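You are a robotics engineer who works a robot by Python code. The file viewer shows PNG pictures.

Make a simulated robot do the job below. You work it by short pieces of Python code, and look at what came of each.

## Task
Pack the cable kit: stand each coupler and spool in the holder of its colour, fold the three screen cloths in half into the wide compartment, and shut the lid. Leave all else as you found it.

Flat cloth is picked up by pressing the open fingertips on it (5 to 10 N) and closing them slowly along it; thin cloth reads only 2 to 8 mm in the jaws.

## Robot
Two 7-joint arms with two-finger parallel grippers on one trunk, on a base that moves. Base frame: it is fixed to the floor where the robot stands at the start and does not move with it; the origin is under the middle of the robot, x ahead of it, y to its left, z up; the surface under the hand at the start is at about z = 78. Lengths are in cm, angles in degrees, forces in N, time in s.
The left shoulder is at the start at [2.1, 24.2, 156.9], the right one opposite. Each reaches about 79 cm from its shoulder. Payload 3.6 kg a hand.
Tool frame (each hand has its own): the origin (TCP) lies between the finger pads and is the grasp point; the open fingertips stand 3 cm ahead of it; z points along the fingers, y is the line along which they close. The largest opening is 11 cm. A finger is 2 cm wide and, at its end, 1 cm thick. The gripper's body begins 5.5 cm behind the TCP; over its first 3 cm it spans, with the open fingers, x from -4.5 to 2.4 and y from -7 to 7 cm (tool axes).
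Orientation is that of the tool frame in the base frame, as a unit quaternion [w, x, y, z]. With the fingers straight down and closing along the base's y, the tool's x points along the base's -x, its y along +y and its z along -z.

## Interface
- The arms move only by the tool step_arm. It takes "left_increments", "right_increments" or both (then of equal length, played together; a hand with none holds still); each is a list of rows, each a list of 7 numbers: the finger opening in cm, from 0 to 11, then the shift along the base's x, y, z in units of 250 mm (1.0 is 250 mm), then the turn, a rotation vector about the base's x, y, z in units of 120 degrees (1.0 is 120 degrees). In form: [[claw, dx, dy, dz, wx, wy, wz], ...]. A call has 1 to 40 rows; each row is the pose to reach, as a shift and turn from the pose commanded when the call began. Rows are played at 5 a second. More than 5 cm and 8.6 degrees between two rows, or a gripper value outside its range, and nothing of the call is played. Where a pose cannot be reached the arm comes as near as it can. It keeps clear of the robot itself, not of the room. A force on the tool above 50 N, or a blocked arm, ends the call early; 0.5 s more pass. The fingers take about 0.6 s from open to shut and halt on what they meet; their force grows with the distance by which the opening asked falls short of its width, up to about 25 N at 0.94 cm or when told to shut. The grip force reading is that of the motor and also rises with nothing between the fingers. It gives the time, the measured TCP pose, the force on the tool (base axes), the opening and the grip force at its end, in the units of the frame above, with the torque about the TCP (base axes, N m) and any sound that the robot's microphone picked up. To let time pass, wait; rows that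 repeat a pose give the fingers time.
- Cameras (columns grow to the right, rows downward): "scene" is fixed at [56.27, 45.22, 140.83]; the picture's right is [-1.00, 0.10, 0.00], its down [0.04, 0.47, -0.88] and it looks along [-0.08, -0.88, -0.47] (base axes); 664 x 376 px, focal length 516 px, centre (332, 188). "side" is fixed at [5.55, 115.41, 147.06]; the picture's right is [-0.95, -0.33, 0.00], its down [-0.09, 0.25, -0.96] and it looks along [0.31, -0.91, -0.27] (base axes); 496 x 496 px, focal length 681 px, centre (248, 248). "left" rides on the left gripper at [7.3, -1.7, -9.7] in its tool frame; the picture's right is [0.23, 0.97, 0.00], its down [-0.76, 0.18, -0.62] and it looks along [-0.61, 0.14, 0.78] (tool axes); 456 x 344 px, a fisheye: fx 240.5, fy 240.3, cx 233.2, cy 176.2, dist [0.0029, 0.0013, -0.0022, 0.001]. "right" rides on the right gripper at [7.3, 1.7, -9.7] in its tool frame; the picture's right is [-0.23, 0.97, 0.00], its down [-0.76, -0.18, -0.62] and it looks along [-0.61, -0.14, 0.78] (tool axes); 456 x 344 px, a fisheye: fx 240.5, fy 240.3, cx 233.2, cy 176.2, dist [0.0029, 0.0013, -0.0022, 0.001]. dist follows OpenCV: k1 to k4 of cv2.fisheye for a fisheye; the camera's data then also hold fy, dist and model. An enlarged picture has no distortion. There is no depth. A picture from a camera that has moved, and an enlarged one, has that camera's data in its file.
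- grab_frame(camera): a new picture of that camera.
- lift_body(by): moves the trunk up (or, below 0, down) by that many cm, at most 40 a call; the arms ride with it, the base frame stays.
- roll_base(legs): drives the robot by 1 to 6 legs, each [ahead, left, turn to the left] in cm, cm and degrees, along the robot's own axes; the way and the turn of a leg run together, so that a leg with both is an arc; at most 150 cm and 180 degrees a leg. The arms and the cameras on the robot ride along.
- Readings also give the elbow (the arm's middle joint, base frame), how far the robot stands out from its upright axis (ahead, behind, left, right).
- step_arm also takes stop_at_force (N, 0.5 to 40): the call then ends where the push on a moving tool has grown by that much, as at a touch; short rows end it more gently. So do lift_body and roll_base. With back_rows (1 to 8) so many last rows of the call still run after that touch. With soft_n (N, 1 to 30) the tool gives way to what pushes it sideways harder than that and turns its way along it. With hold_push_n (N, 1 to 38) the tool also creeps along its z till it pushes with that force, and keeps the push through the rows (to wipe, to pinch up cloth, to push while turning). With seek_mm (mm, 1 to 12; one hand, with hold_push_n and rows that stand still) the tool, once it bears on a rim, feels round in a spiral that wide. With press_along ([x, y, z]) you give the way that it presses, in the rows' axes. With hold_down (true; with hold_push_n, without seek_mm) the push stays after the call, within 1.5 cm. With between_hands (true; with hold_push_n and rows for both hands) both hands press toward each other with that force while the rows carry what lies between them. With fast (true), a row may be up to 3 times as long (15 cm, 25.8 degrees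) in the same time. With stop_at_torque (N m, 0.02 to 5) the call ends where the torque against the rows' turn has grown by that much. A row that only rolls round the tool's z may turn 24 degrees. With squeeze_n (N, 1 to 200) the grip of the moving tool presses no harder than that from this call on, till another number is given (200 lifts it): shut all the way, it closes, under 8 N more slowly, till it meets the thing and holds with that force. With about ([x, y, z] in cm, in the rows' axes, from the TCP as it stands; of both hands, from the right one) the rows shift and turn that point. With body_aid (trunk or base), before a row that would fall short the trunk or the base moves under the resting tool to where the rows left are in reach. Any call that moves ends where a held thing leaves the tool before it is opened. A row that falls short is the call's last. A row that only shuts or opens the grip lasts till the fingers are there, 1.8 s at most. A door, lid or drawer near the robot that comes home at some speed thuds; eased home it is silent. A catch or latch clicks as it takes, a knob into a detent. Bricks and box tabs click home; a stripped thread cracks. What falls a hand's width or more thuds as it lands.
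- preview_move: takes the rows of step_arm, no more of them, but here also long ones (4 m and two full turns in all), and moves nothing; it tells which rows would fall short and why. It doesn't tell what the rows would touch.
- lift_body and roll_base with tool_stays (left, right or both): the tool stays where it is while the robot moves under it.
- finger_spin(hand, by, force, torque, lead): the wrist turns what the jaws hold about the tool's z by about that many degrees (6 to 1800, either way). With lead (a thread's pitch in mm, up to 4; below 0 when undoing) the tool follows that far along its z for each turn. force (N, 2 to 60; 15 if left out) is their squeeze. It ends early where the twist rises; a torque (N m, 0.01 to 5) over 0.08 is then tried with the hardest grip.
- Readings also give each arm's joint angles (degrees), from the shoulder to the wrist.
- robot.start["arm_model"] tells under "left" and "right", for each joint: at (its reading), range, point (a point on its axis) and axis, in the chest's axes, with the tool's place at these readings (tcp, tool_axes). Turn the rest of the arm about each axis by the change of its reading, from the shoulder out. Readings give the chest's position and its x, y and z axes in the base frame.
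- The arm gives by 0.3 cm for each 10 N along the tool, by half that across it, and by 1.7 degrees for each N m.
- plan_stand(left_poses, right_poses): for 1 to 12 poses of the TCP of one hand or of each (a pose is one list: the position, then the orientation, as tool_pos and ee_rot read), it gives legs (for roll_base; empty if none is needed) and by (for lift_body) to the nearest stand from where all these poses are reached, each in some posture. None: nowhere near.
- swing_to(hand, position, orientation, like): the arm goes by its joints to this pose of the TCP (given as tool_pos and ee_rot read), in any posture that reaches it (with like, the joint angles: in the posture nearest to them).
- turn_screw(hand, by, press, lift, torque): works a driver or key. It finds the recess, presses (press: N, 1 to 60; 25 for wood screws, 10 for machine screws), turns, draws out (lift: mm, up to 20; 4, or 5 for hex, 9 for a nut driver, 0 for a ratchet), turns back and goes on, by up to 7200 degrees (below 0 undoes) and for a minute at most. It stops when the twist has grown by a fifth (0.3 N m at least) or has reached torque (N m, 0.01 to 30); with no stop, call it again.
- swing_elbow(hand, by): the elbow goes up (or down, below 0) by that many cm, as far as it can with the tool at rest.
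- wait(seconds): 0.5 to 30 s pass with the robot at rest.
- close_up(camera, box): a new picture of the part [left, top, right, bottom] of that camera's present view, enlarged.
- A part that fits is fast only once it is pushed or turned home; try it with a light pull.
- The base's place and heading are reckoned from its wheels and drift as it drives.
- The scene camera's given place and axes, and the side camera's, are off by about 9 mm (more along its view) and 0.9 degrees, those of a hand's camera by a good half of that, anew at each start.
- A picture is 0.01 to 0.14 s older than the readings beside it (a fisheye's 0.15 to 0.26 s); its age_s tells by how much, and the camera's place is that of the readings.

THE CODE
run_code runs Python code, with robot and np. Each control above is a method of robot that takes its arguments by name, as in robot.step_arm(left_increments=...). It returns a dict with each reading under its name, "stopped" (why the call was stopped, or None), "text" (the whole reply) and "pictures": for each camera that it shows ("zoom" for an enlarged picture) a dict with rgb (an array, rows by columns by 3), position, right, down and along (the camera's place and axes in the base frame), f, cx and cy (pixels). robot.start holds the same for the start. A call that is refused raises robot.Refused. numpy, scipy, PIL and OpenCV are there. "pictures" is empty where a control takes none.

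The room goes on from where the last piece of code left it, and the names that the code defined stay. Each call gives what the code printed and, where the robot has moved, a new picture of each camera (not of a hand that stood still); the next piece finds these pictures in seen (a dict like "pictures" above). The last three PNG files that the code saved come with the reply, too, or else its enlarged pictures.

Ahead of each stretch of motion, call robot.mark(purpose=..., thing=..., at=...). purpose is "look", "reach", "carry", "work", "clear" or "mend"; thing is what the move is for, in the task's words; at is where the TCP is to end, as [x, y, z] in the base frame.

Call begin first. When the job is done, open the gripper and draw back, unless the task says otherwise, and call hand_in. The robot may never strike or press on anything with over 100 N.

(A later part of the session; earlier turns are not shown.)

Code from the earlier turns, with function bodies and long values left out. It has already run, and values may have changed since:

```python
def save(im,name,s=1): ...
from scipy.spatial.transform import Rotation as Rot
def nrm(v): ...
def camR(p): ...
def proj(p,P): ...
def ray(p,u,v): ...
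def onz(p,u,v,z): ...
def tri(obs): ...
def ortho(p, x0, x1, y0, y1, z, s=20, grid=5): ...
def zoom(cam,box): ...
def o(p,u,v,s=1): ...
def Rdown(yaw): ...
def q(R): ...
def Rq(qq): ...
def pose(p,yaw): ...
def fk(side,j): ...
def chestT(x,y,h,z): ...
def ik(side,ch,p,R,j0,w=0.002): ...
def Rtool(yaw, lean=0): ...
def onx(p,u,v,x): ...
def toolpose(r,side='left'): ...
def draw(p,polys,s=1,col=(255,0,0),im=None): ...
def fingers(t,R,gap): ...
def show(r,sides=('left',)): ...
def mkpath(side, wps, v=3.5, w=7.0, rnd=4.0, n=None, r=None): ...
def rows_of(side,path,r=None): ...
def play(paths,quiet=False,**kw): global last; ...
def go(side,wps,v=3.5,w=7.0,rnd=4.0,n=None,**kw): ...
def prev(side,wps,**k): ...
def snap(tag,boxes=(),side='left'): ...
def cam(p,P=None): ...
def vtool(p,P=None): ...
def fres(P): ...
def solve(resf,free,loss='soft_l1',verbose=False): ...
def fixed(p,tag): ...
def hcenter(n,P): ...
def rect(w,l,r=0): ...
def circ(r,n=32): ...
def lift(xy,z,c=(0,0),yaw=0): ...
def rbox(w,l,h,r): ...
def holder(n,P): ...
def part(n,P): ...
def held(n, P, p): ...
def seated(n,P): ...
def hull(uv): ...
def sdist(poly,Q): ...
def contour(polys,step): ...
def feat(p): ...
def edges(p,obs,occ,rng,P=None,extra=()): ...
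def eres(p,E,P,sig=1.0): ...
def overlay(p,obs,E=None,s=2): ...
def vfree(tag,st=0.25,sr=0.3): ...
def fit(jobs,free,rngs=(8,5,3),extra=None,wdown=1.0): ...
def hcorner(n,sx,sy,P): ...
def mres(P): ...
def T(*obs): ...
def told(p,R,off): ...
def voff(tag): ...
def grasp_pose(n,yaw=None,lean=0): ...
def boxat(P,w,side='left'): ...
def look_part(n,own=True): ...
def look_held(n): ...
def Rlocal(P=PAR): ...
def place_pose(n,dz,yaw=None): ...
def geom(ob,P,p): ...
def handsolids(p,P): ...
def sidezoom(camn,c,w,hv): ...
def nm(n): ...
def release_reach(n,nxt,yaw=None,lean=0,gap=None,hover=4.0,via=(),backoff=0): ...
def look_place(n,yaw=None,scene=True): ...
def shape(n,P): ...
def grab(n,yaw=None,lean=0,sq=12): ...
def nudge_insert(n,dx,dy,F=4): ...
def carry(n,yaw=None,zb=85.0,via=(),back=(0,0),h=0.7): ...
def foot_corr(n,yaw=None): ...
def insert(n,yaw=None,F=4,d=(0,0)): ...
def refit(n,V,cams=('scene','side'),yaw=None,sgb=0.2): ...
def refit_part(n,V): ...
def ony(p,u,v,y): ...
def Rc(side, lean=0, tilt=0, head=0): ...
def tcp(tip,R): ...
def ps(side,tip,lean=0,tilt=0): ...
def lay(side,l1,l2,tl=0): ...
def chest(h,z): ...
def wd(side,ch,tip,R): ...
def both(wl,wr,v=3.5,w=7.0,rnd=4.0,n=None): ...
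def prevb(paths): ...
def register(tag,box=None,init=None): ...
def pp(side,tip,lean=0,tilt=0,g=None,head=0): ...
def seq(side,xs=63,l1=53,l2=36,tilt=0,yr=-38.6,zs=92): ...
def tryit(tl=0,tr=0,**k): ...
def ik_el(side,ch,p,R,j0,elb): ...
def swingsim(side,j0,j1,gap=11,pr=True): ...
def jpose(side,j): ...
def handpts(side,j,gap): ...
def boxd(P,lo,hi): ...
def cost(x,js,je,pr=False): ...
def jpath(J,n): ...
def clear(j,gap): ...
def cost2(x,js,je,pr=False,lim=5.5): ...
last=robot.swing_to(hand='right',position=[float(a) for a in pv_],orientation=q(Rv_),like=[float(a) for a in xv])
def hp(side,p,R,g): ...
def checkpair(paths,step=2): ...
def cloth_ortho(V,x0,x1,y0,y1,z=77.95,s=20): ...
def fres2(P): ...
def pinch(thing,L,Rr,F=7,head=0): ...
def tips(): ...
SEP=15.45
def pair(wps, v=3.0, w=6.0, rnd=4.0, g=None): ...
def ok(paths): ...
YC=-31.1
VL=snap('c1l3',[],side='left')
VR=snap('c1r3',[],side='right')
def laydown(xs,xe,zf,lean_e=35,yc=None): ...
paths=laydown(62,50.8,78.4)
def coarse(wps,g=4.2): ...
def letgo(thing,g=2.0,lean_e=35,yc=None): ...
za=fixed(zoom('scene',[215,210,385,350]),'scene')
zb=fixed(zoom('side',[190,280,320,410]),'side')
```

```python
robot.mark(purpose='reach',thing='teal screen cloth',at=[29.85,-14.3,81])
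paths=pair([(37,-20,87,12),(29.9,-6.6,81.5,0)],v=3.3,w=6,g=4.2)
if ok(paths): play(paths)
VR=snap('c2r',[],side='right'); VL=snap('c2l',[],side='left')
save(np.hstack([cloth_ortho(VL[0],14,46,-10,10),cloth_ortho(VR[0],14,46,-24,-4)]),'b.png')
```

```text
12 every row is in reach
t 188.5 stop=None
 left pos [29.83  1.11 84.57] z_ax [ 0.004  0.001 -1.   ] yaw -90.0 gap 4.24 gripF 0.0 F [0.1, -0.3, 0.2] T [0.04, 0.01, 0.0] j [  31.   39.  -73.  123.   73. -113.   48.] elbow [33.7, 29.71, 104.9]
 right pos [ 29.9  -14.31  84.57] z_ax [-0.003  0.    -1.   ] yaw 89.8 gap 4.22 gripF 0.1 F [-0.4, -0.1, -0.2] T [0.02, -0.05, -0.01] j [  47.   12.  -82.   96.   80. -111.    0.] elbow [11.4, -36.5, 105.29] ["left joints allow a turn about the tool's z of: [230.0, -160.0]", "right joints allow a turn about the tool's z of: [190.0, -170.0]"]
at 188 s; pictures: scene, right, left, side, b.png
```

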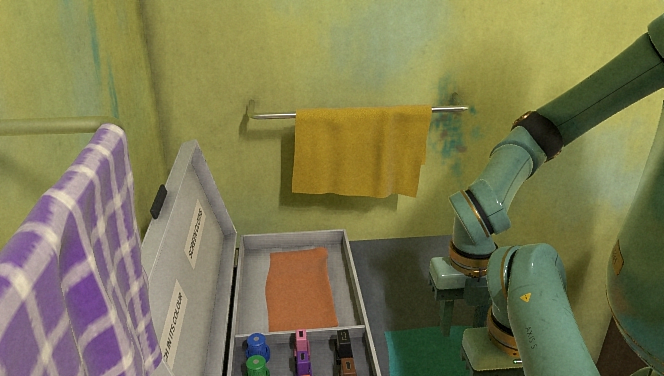

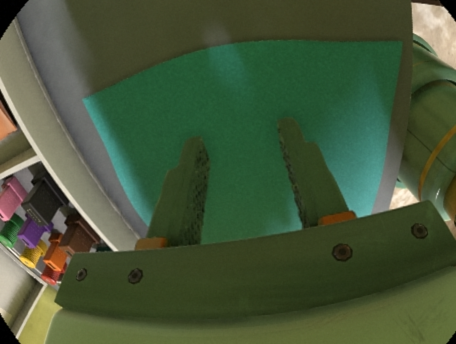

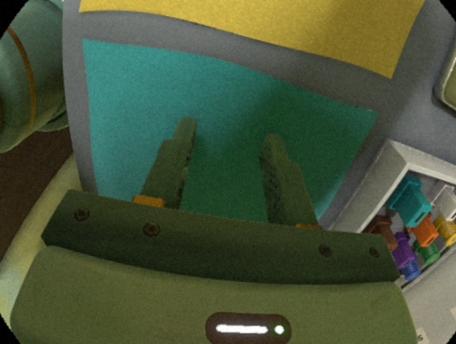

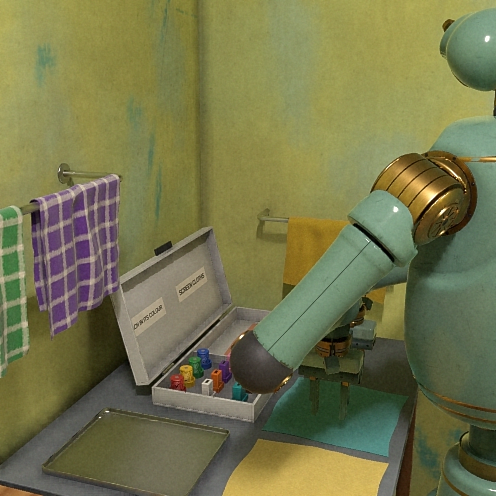

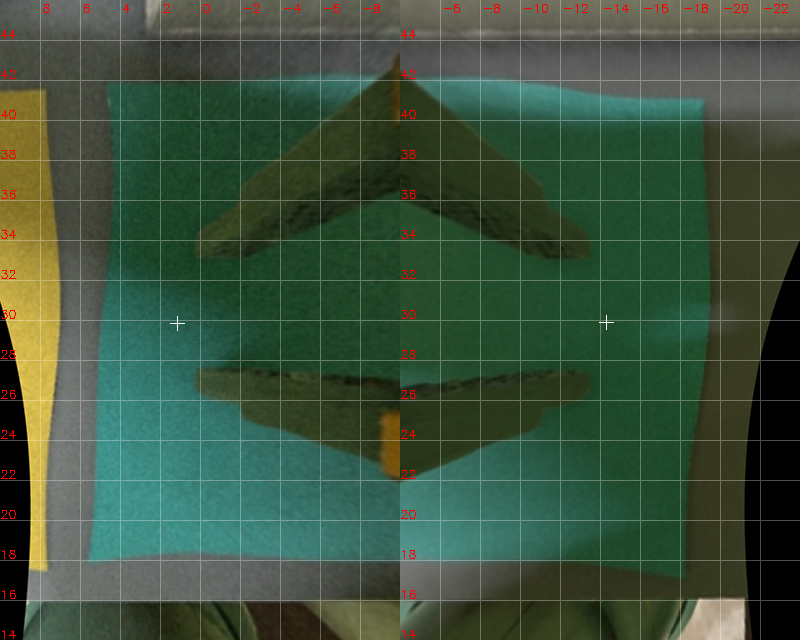

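```python
pinch('teal screen cloth',(30.05,0.4),(29.45,-15.04),head=-2.2)
if min(last[s+'_finger_gap'] for s in ('left','right'))>0.12:
    robot.mark(purpose='carry',thing='teal screen cloth',at=[48,-38.8,84])
    paths=pair([(29.8,-7.3,86,5,-2),(30.5,-7.8,91,14,-1),(34,-14,94.5,24,0)],v=2.5,w=5)
    if ok(paths): play(paths)
za=fixed(zoom('scene',[330,180,560,376]),'scene'); zb=fixed(zoom('side',[250,270,420,440]),'side'); save(za,'a.png',1.5); save(zb,'b.png',1.5)
```

```text
[[0.0, 0.0, 0.2], [0.0, 0.3, -0.1]]
t 197.3 stop=None
 left pos [30.07  0.41 81.08] z_ax [-0.001 -0.001 -1.   ] yaw -91.9 gap 0.22 gripF 24.9 F [-0.8, 1.8, 7.9] T [0.13, 0.02, 0.02] j [  29.   37.  -74.  116.   67. -106.   40.] elbow [32.89, 28.99, 103.91]
 right pos [ 29.46 -15.    81.04] z_ax [ 0.     0.003 -1.   ] yaw 88.1 gap 0.35 gripF 3.6 F [0.5, -1.3, 7.9] T [0.01, -0.05, -0.01] j [  44.   12.  -83.   91.   74. -104.   -4.] elbow [10.08, -36.1, 104.11] ["left joints allow a turn about the tool's z of: [240.0, -170.0]", "right joints allow a turn about the tool's z of: [200.0, -170.0]"]
11 every row is in reach
t 199.9 stop=None
 left pos [32.76 -6.25 97.09] z_ax [ 0.407 -0.001 -0.914] yaw -90.3 gap 0.22 gripF 25.2 F [-0.2, -0.6, -0.2] T [-0.02, 0.0, -0.01] j [  68.   23.  -96.  130.   97. -141.   94.] elbow [43.0, 16.49, 114.3]
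 right pos [ 32.76 -21.82  97.02] z_ax [ 0.406 -0.004 -0.914] yaw 90.0 gap 0.22 gripF 25.0 F [-0.2, 0.9, 0.1] T [-0.01, 0.01, -0.03] j [  54.   29.  -75.  122.   71. -109.    2.] elbow [8.29, -44.92, 109.8] ["left joints allow a turn about the tool's z of: [270.0, -80.0]", "right joints allow a turn about the tool's z of: [200.0, -210.0]"]
at 200 s; pictures: scene, right, left, side, a.png, b.png
```

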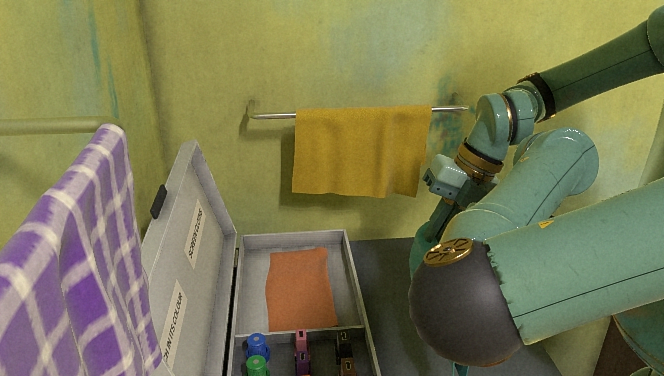

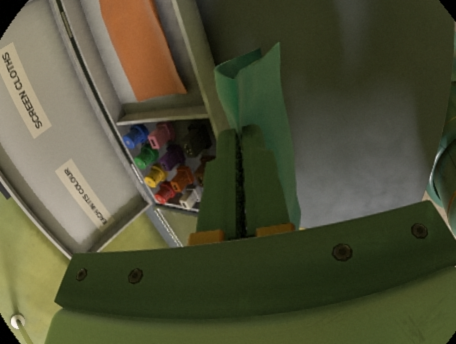

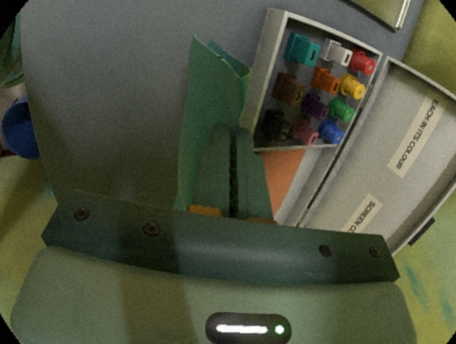

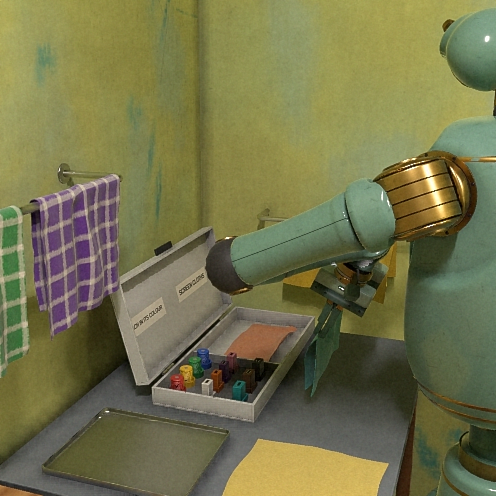

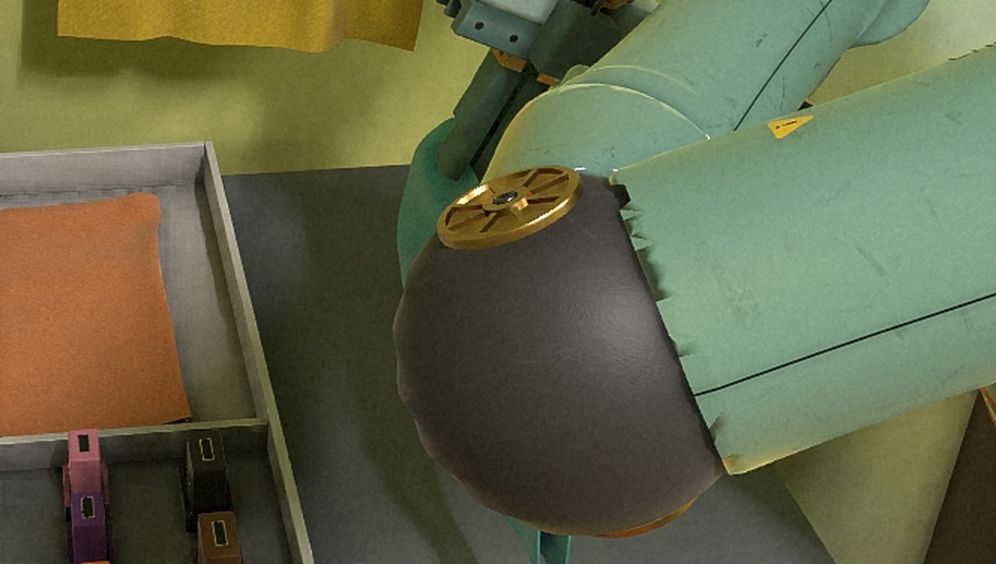

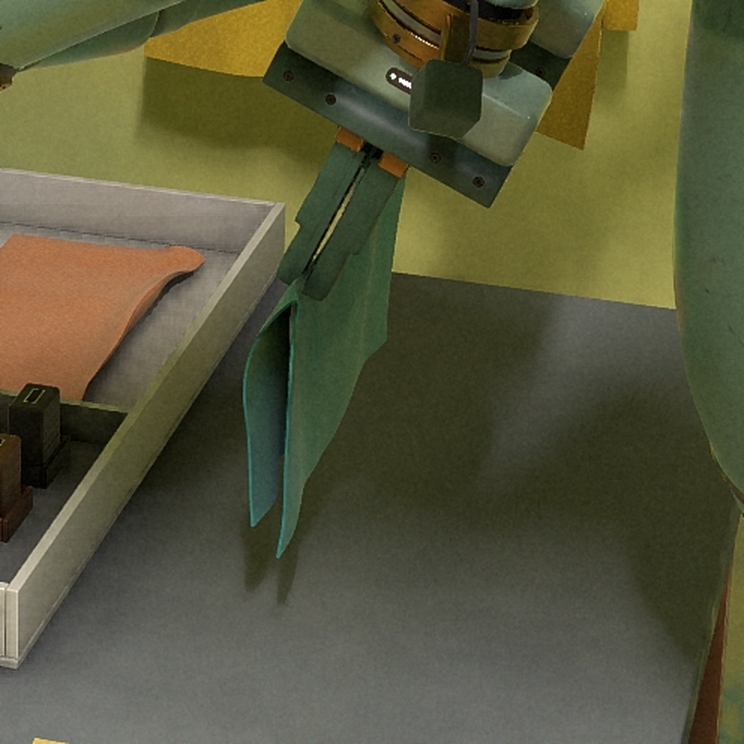

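```python
VL=snap('c2l2',[],side='left'); VR=snap('c2r2',[],side='right')
print(np.mean(tips(),0),'near L',*T(o(zb,279,558,1.5),o(VL[0],195,35)),'far L',*T(o(zb,252,527,1.5),o(VL[0],209,40)),'near R',onz(cam(VR[0]),279,43,83.0).round(1))
YC=-31.45
paths=pair([(36.5,-25,95,29),(43,YC,95,36),(54,YC,94.6,47),(60.8,YC,93.2,53)],v=2.8,w=5)
if ok(paths): play(paths)
za=fixed(zoom('scene',[215,150,415,330]),'scene'); zb=fixed(zoom('side',[190,240,340,390]),'side'); save(za,'a.png',1.5); save(zb,'b.png',1.5)
```

```text
[ 33.97802789 -14.04343016  94.313411  ] near L [34.   -1.85 82.84] [0.46, 0.46] far L [35.18 -2.01 84.04] [0.33, 0.33] near R [ 34.  -25.3  83. ]
16 every row is in reach
t 204.5 stop=None
 left pos [ 58.49 -23.65  94.96] z_ax [ 0.801  0.004 -0.599] yaw -89.6 gap 0.22 gripF 25.4 F [-0.4, -0.1, 0.1] T [0.01, 0.02, 0.02] j [ 72.  -2. -97.  55.  47. -92.  40.] elbow [38.81, 3.31, 115.69]
 right pos [ 58.4  -39.16  94.95] z_ax [ 0.798 -0.004 -0.603] yaw 89.9 gap 0.22 gripF 24.6 F [0.3, 0.7, 1.0] T [-0.02, 0.14, -0.09] j [ 61.  15. -64.  54.  51. -36. -65.] elbow [14.7, -40.48, 111.71] ["left joints allow a turn about the tool's z of: [220.0, -170.0]", "right joints allow a turn about the tool's z of: [290.0, -230.0]"]
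at 205 s; pictures: scene, right, left, side, a.png, b.png
```

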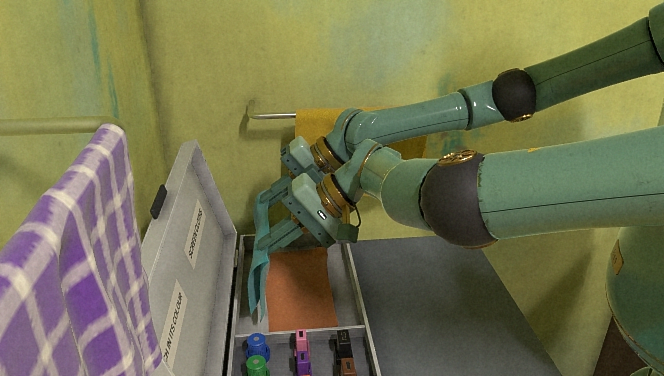

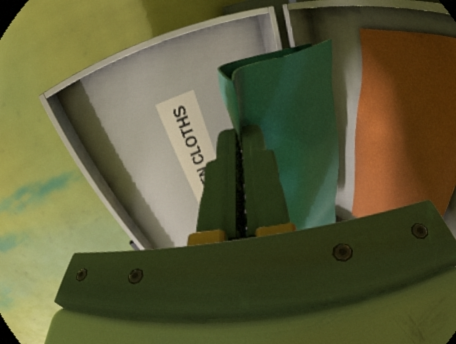

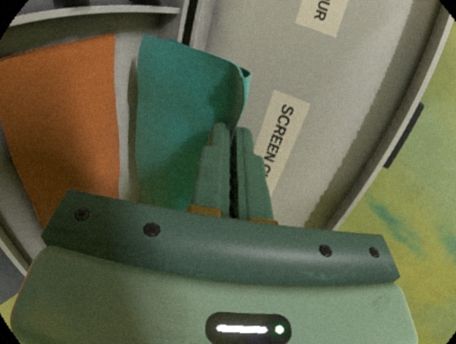

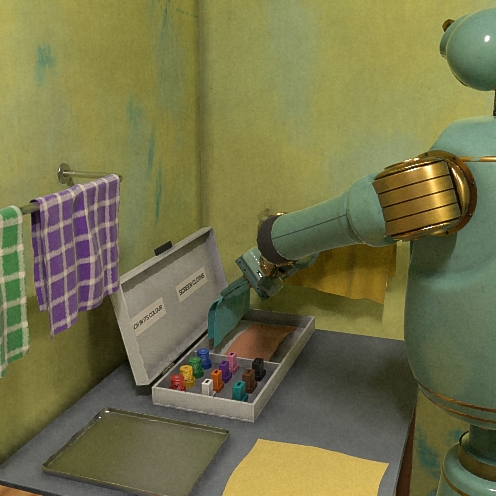

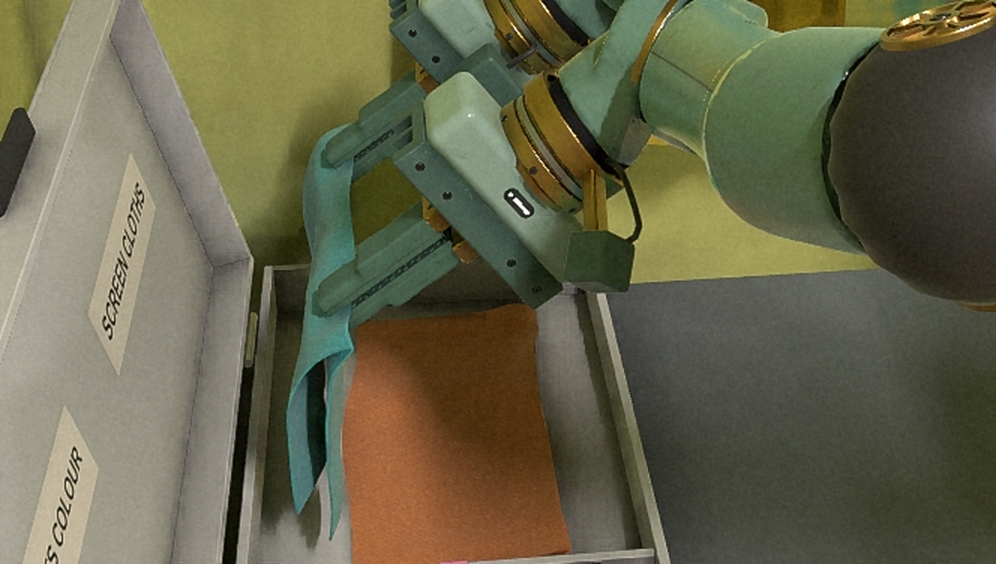

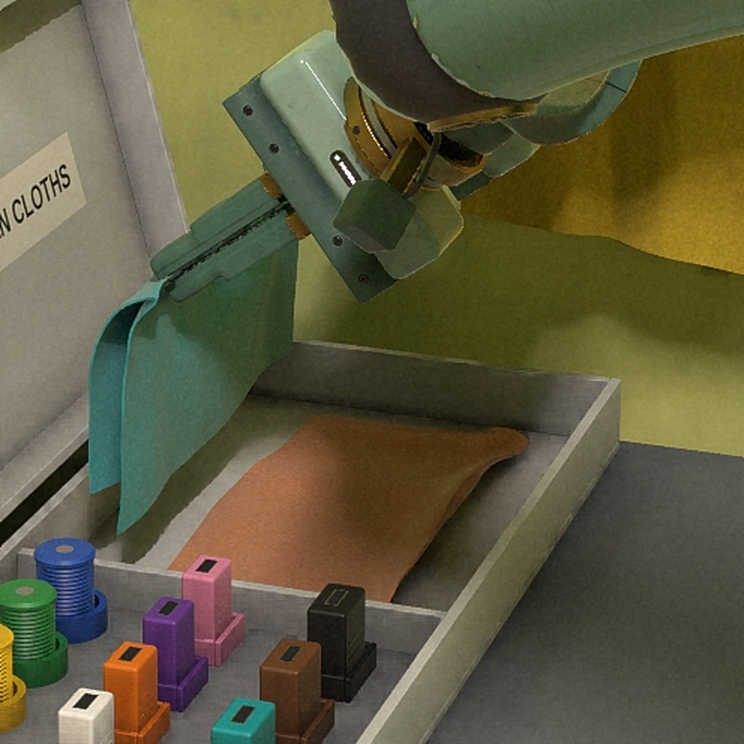

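```python
paths=laydown(59.7,49.4,78.85,lean_e=32)
if ok(paths): play(paths)
za=fixed(zoom('scene',[215,190,415,350]),'scene'); zb=fixed(zoom('side',[190,270,330,410]),'side'); save(za,'a.png',1.5); save(zb,'b.png',1.5)
```

```text
12 every row is in reach
t 207.8 stop=None
 left pos [ 47.68 -23.86  83.59] z_ax [ 0.53   0.002 -0.848] yaw -90.1 gap 0.22 gripF 25.3 F [0.1, -0.1, 0.1] T [0.01, -0.01, 0.0] j [ 62.  -6. -95.  52.  56. -87.  37.] elbow [35.21, 2.69, 110.91]
 right pos [ 47.84 -39.18  83.62] z_ax [ 0.526  0.001 -0.85 ] yaw 90.0 gap 0.22 gripF 24.9 F [0.2, 0.6, 0.7] T [-0.04, 0.04, -0.06] j [ 53.  22. -68.  62.  60. -52. -61.] elbow [10.4, -42.11, 108.6] ["left joints allow a turn about the tool's z of: [210.0, -160.0]", "right joints allow a turn about the tool's z of: [270.0, -120.0]"]
at 208 s; pictures: scene, right, left, side, a.png, b.png
```

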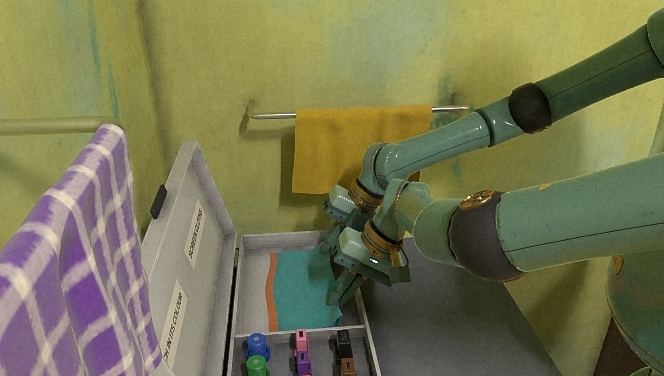

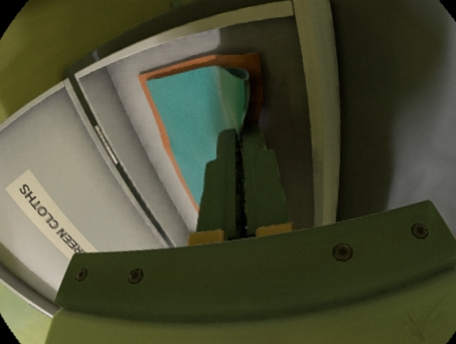

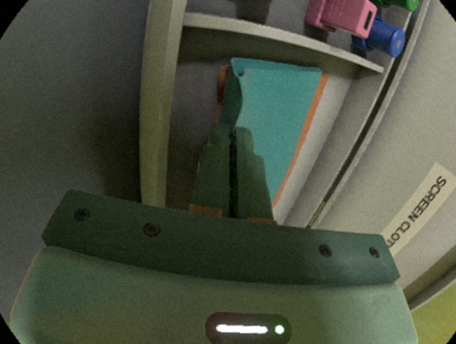

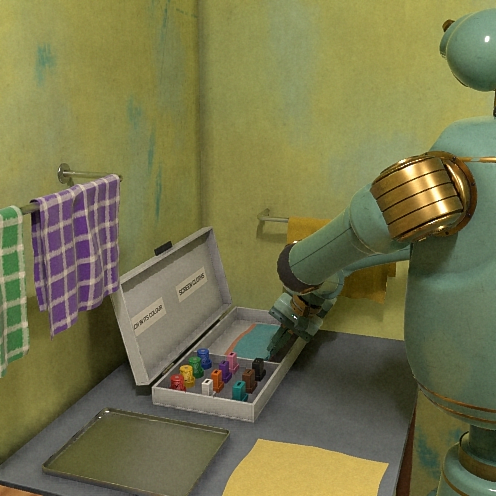

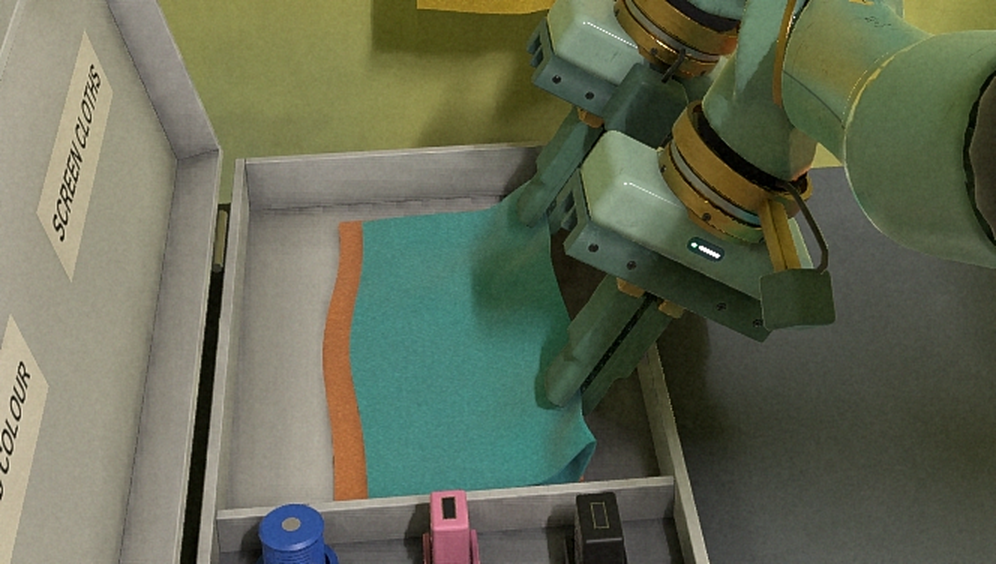

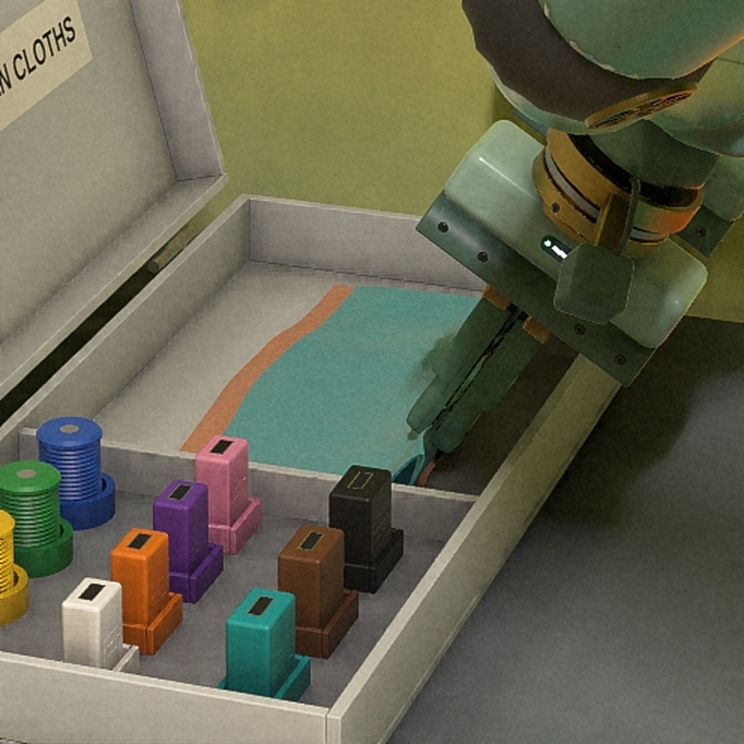

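```python
letgo('teal screen cloth',lean_e=32)
def rotw(wp,a):
    c=np.array([-0.2,0.0,0]); p=Rot.from_euler('z',a,degrees=True).apply(np.array(wp[:3],float)-c)+c
    return (p[0],p[1],p[2],wp[3],(wp[4] if len(wp)>4 else 0)+a)
for turn in (36,43,50):
    print(turn,rotw((29.6,19.5,82,0),-turn)); prevb(coarse([(38,-15,88,12,-20)]+[rotw(w,-turn) for w in [(29.6,19.5,82,0),(29.6,19.5,78,0),(29.6,19.5,86,5),(30,19,91,14),(31,18.5,95.5,22)]]+[(38,-18,95.5,27,-20),(40,-28,95,32,-5),(44,YC,95,37),(54,YC,95,47),(59.5,YC,93.6,53)]))
za=fixed(zoom('scene',[215,210,385,350]),'scene'); zb=fixed(zoom('side',[190,280,320,410]),'side'); save(za,'a.png',1.5); save(zb,'b.png',1.5)
```

```text
6 every row is in reach
t 210.2 stop=None
 left pos [ 44.53 -23.69  90.63] z_ax [ 0.422 -0.006 -0.906] yaw -90.2 gap 2.02 gripF 0.0 F [-0.1, -0.2, -0.3] T [0.02, -0.03, 0.01] j [  66.    0.  -88.   71.   71. -105.   44.] elbow [38.29, 4.89, 113.0]
 right pos [ 44.63 -39.17  90.72] z_ax [ 0.42   0.002 -0.908] yaw 89.9 gap 2.02 gripF 0.0 F [0.5, 0.2, 0.3] T [0.0, 0.07, -0.04] j [ 57.  30. -67.  80.  71. -74. -49.] elbow [8.71, -45.91, 111.5] ["left joints allow a turn about the tool's z of: [220.0, -150.0]", "right joints allow a turn about the tool's z of: [260.0, -130.0]"]
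36 (np.float64(35.37051885207665), np.float64(-1.7401691280042226), np.float64(81.99999999999999), 0, -36)
every row is in reach
43 (np.float64(34.89330832947), np.float64(-6.062153948288632), np.float64(82.0), 0, -43)
every row is in reach
50 (np.float64(33.89293740947894), np.float64(-10.29376601605803), np.float64(82.0), 0, -50)
every row is in reach
at 210 s; pictures: scene, right, left, side, a.png, b.png
```

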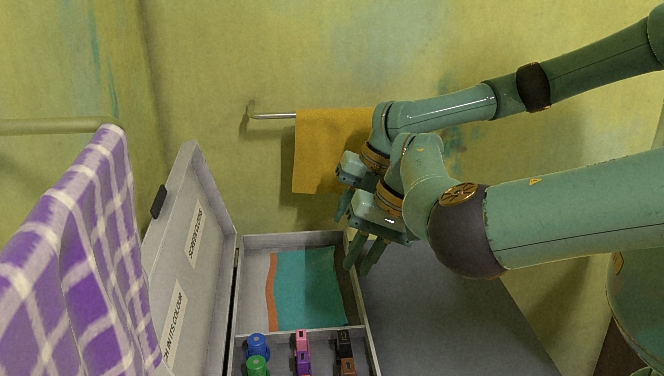

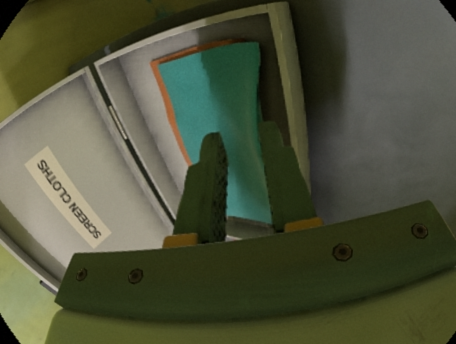

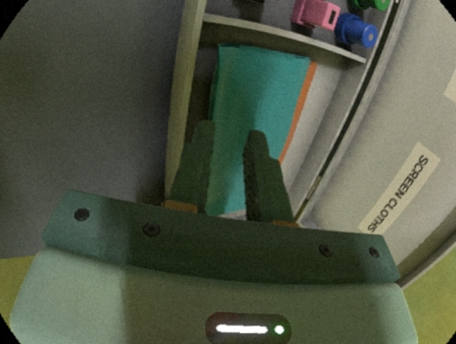

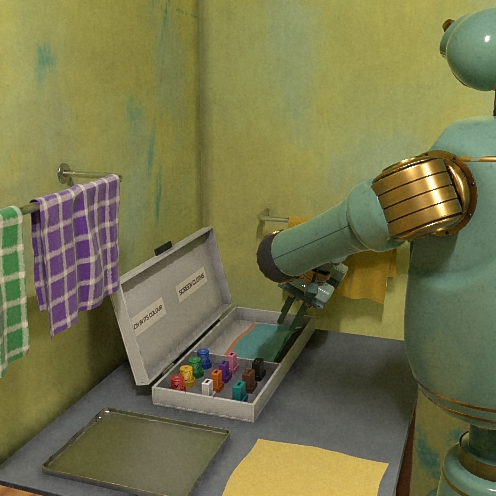

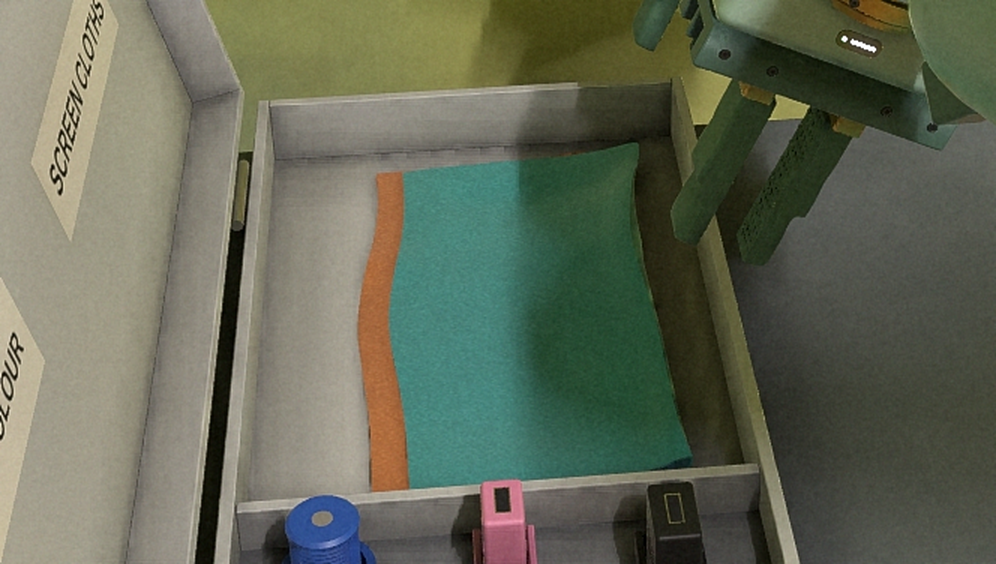

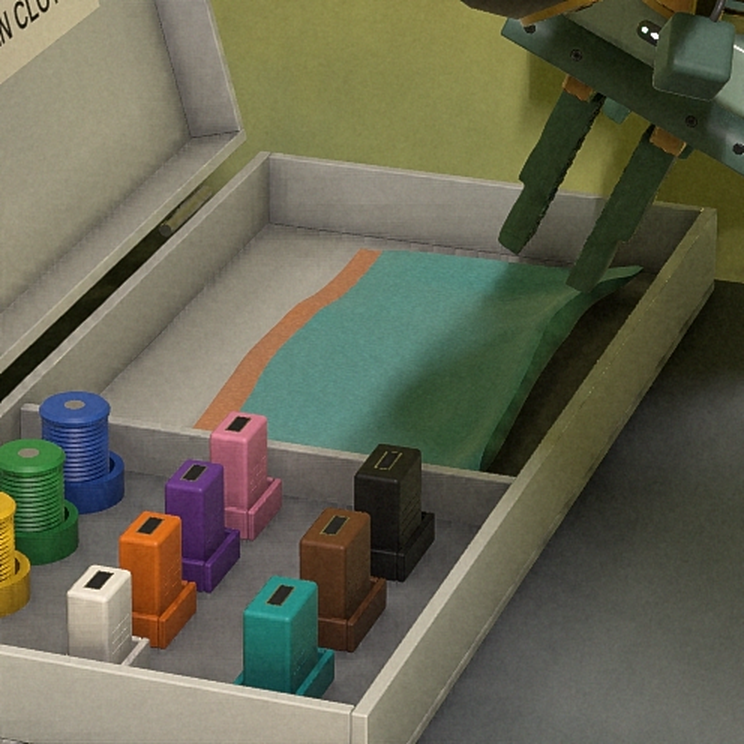

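```python
robot.mark(purpose='reach',thing='yellow screen cloth',at=[29.6,11.8,81])
paths=pair([(37,-14,87,8,-30)],v=3.3,w=6,g=4.2)
if ok(paths):
    play(paths)
    last=robot.roll_base(legs=[[0,0,42]]); show(last,('left','right')); print(last['robot x, y, heading'])
    paths=pair([(29.65,19.5,81.5,0)],v=3.0,w=6,g=4.2)
    if ok(paths): play(paths)
    VR=snap('c3r',[],side='right'); VL=snap('c3l',[],side='left')
    save(np.hstack([cloth_ortho(VL[0],14,46,16,36),cloth_ortho(VR[0],14,46,2,22)]),'b.png')
```

```text
9 every row is in reach
t 212.3 stop=None
 left pos [40.52 -7.12 90.  ] z_ax [ 0.122 -0.063 -0.991] yaw -120.0 gap 4.22 gripF 0.1 F [-0.2, -0.1, 0.1] T [0.02, -0.02, 0.01] j [ 63.  33. -89. 110.  82. -98.  15.] elbow [42.61, 22.31, 113.51]
 right pos [ 32.74 -20.43  89.93] z_ax [ 0.125 -0.068 -0.99 ] yaw 60.3 gap 4.22 gripF 0.0 F [-0.1, -0.3, 0.0] T [0.05, -0.01, 0.02] j [  52.   19.  -78.  104.   81. -115.   30.] elbow [11.0, -40.59, 107.99] ["left joints allow a turn about the tool's z of: [190.0, -160.0]", "right joints allow a turn about the tool's z of: [160.0, -200.0]"]
t 214.5 stop=None
 left pos [35.18 21.42 89.99] z_ax [ 0.134  0.032 -0.99 ] yaw -78.6 gap 4.22 gripF 0.0 F [-0.1, 0.1, 0.0] T [0.0, -0.01, 0.0] j [ 63.  33. -89. 110.  82. -98.  15.] elbow [17.31, 44.9, 113.51]
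 right pos [38.12  6.27 89.92] z_ax [ 0.137  0.029 -0.99 ] yaw 101.5 gap 4.22 gripF 0.2 F [-0.2, 0.0, -0.4] T [0.02, -0.01, -0.01] j [  52.   19.  -78.  104.   81. -115.   30.] elbow [35.1, -23.31, 107.99] 
[-0.17, 0.03, 14.9]
6 every row is in reach
t 216.3 stop=None
 left pos [29.68 27.19 84.5 ] z_ax [-0.001  0.001 -1.   ] yaw -90.0 gap 4.22 gripF 0.2 F [0.2, -0.1, 0.2] T [0.02, 0.02, 0.0] j [ 57.  43. -90. 109.  81. -89.  -8.] elbow [12.11, 48.31, 112.68]
 right pos [29.64 11.78 84.52] z_ax [-0.001 -0.004 -1.   ] yaw 90.2 gap 4.22 gripF 0.0 F [-0.3, -0.4, 0.0] T [0.05, -0.03, 0.0] j [  46.    6.  -82.   93.   79. -113.   44.] elbow [31.3, -17.13, 104.58] ["left joints allow a turn about the tool's z of: [160.0, -180.0]", "right joints allow a turn about the tool's z of: [140.0, -220.0]"]
at 216 s; pictures: scene, right, left, side, b.png
```

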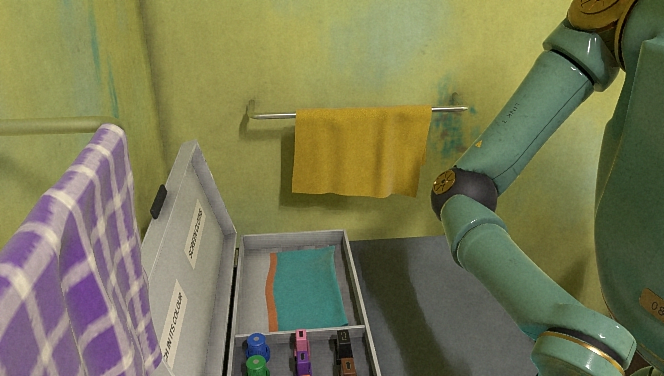

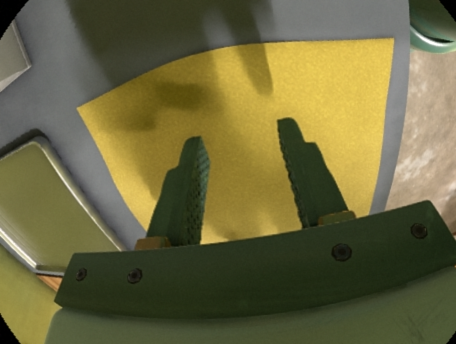

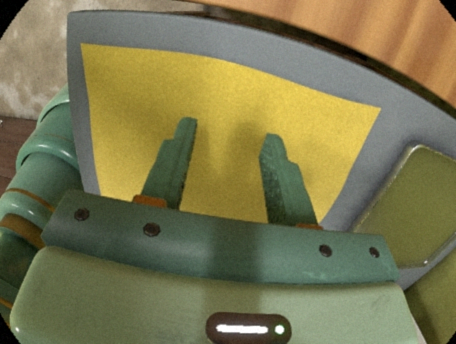

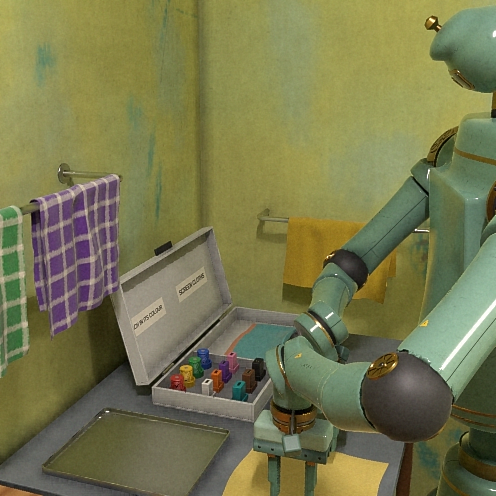

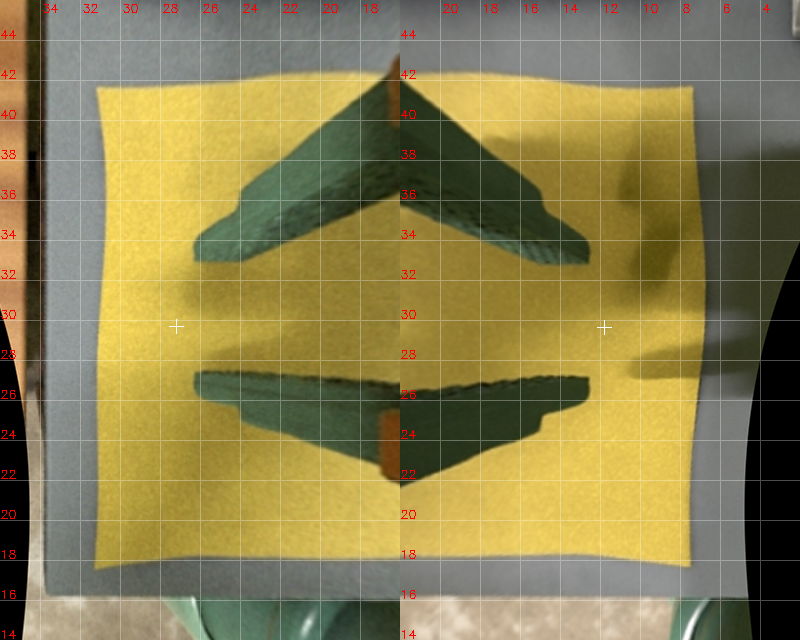

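```python
pinch('yellow screen cloth',(29.9,26.8),(29.85,11.35))
if min(last[s+'_finger_gap'] for s in ('left','right'))>0.12:
    robot.mark(purpose='carry',thing='yellow screen cloth',at=[50.5,-39,84])
    paths=pair([(29.9,19.1,86,5,0),(30.3,18.6,91,14,2),(32,15,95.6,23,9)],v=2.5,w=5)
    if ok(paths): play(paths)
zb=fixed(zoom('side',[230,330,400,496]),'side'); save(zb,'b.png',1.5)
```

```text
[[-0.1, 0.0, 0.5], [-0.4, -0.1, 0.1]]
t 226.0 stop=None
 left pos [29.9  26.72 81.06] z_ax [-0.    -0.003 -1.   ] yaw -90.1 gap 0.22 gripF 25.1 F [-1.8, 0.5, 10.2] T [0.1, 0.09, 0.01] j [ 53.  40. -91. 102.  77. -85. -12.] elbow [12.21, 46.91, 110.89]
 right pos [29.73 11.38 81.02] z_ax [ 0.     0.008 -1.   ] yaw 90.0 gap 0.51 gripF 3.4 F [-0.8, 1.1, 4.4] T [0.03, 0.03, 0.0] j [  43.    6.  -83.   88.   72. -105.   38.] elbow [30.12, -17.51, 103.49] ["left joints allow a turn about the tool's z of: [160.0, -190.0]", "right joints allow a turn about the tool's z of: [150.0, -210.0]"]
10 every row is in reach
t 228.4 stop=None
 left pos [29.66 22.47 98.12] z_ax [ 0.385  0.065 -0.92 ] yaw -81.1 gap 0.22 gripF 24.7 F [0.3, -1.4, -0.3] T [-0.04, 0.01, -0.03] j [  64.   44.  -88.  138.   74. -112.   32.] elbow [13.69, 48.91, 115.6]
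 right pos [32.15  7.07 98.09] z_ax [ 0.387  0.06  -0.92 ] yaw 98.7 gap 0.21 gripF 24.8 F [-0.1, 1.7, 0.3] T [0.03, 0.1, 0.0] j [  62.   14.  -89.  124.   92. -140.   71.] elbow [37.51, -19.71, 111.49] ["left joints allow a turn about the tool's z of: [230.0, -190.0]", "right joints allow a turn about the tool's z of: [100.0, -240.0]"]
at 229 s; pictures: scene, right, left, side, b.png
```

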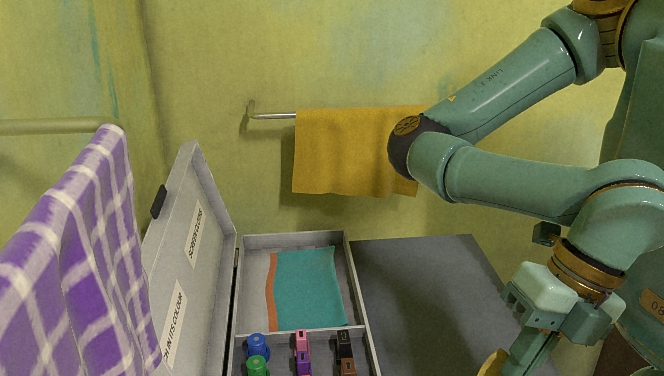

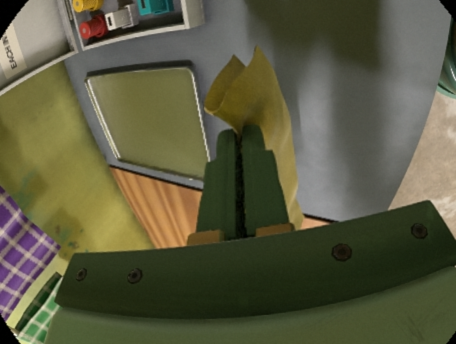

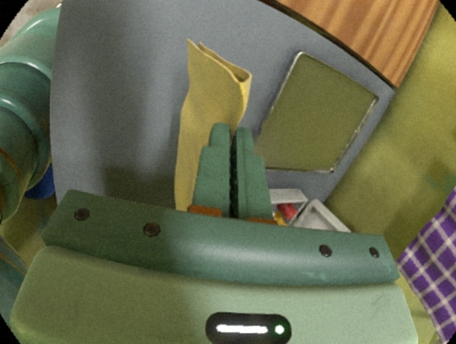

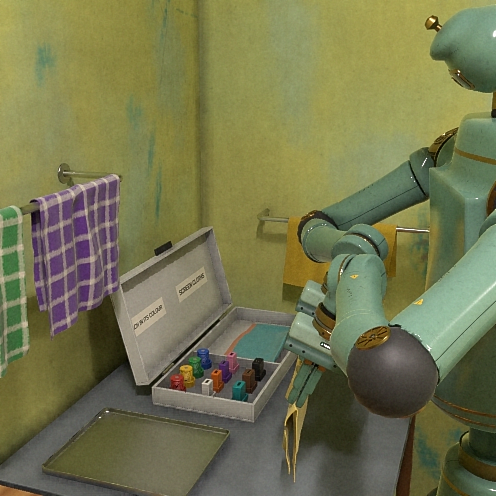

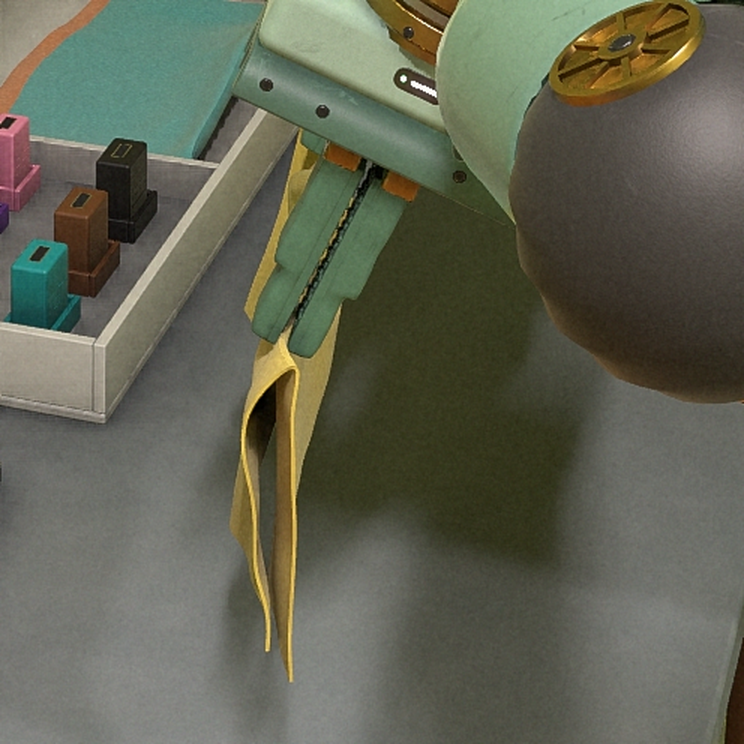

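```python
last=robot.roll_base(legs=[[0,0,-41.5]]); show(last,('left','right')); print(last['robot x, y, heading'],tips())
V=register('reg2',box=[170,40,456,326]) if False else None
YC=-31.35
paths=pair([(38,-22,95.6,28,-12),(43,-30.5,95.3,35,-2),(54,YC,95,47,0),(62.0,YC,93.4,53,0)],v=2.8,w=5)
if ok(paths): play(paths)
za=fixed(zoom('scene',[215,150,415,330]),'scene'); zb=fixed(zoom('side',[190,240,340,390]),'side'); save(za,'a.png',1.5); save(zb,'b.png',1.5)
```

```text
t 232.0 stop=None
 left pos [37.14 -2.56 98.06] z_ax [ 0.331 -0.207 -0.921] yaw -122.2 gap 0.22 gripF 24.9 F [-0.8, -1.1, -0.1] T [-0.03, 0.0, 0.01] j [  64.   44.  -88.  138.   74. -112.   32.] elbow [42.49, 27.8, 115.6]
 right pos [ 28.91 -15.77  98.09] z_ax [ 0.329 -0.213 -0.92 ] yaw 57.5 gap 0.21 gripF 24.6 F [1.2, 1.3, 0.4] T [0.04, 0.08, 0.03] j [  62.   14.  -89.  123.   92. -140.   71.] elbow [15.31, -39.5, 111.4] 
[-0.28, 0.32, -26.2] [array([38.13369031, -3.17955873, 95.29798506]), array([ 29.89727948, -16.40881095,  95.3300725 ])]
18 every row is in reach
t 236.3 stop=None
 left pos [ 59.62 -23.66  95.19] z_ax [ 0.8    0.001 -0.601] yaw -90.5 gap 0.22 gripF 25.2 F [-0.2, -0.4, 0.0] T [0.03, 0.02, 0.04] j [ 73.  -3. -98.  52.  47. -89.  37.] elbow [38.81, 3.1, 116.21]
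 right pos [ 59.6  -39.14  95.24] z_ax [ 0.797  0.001 -0.605] yaw 90.4 gap 0.21 gripF 24.3 F [0.1, 0.5, 1.0] T [0.01, 0.14, -0.08] j [ 64.  14. -70.  49.  57. -32. -68.] elbow [16.19, -39.89, 113.21] ["left joints allow a turn about the tool's z of: [220.0, -170.0]", "right joints allow a turn about the tool's z of: [300.0, -240.0]"]
at 237 s; pictures: scene, right, left, side, a.png, b.png
```

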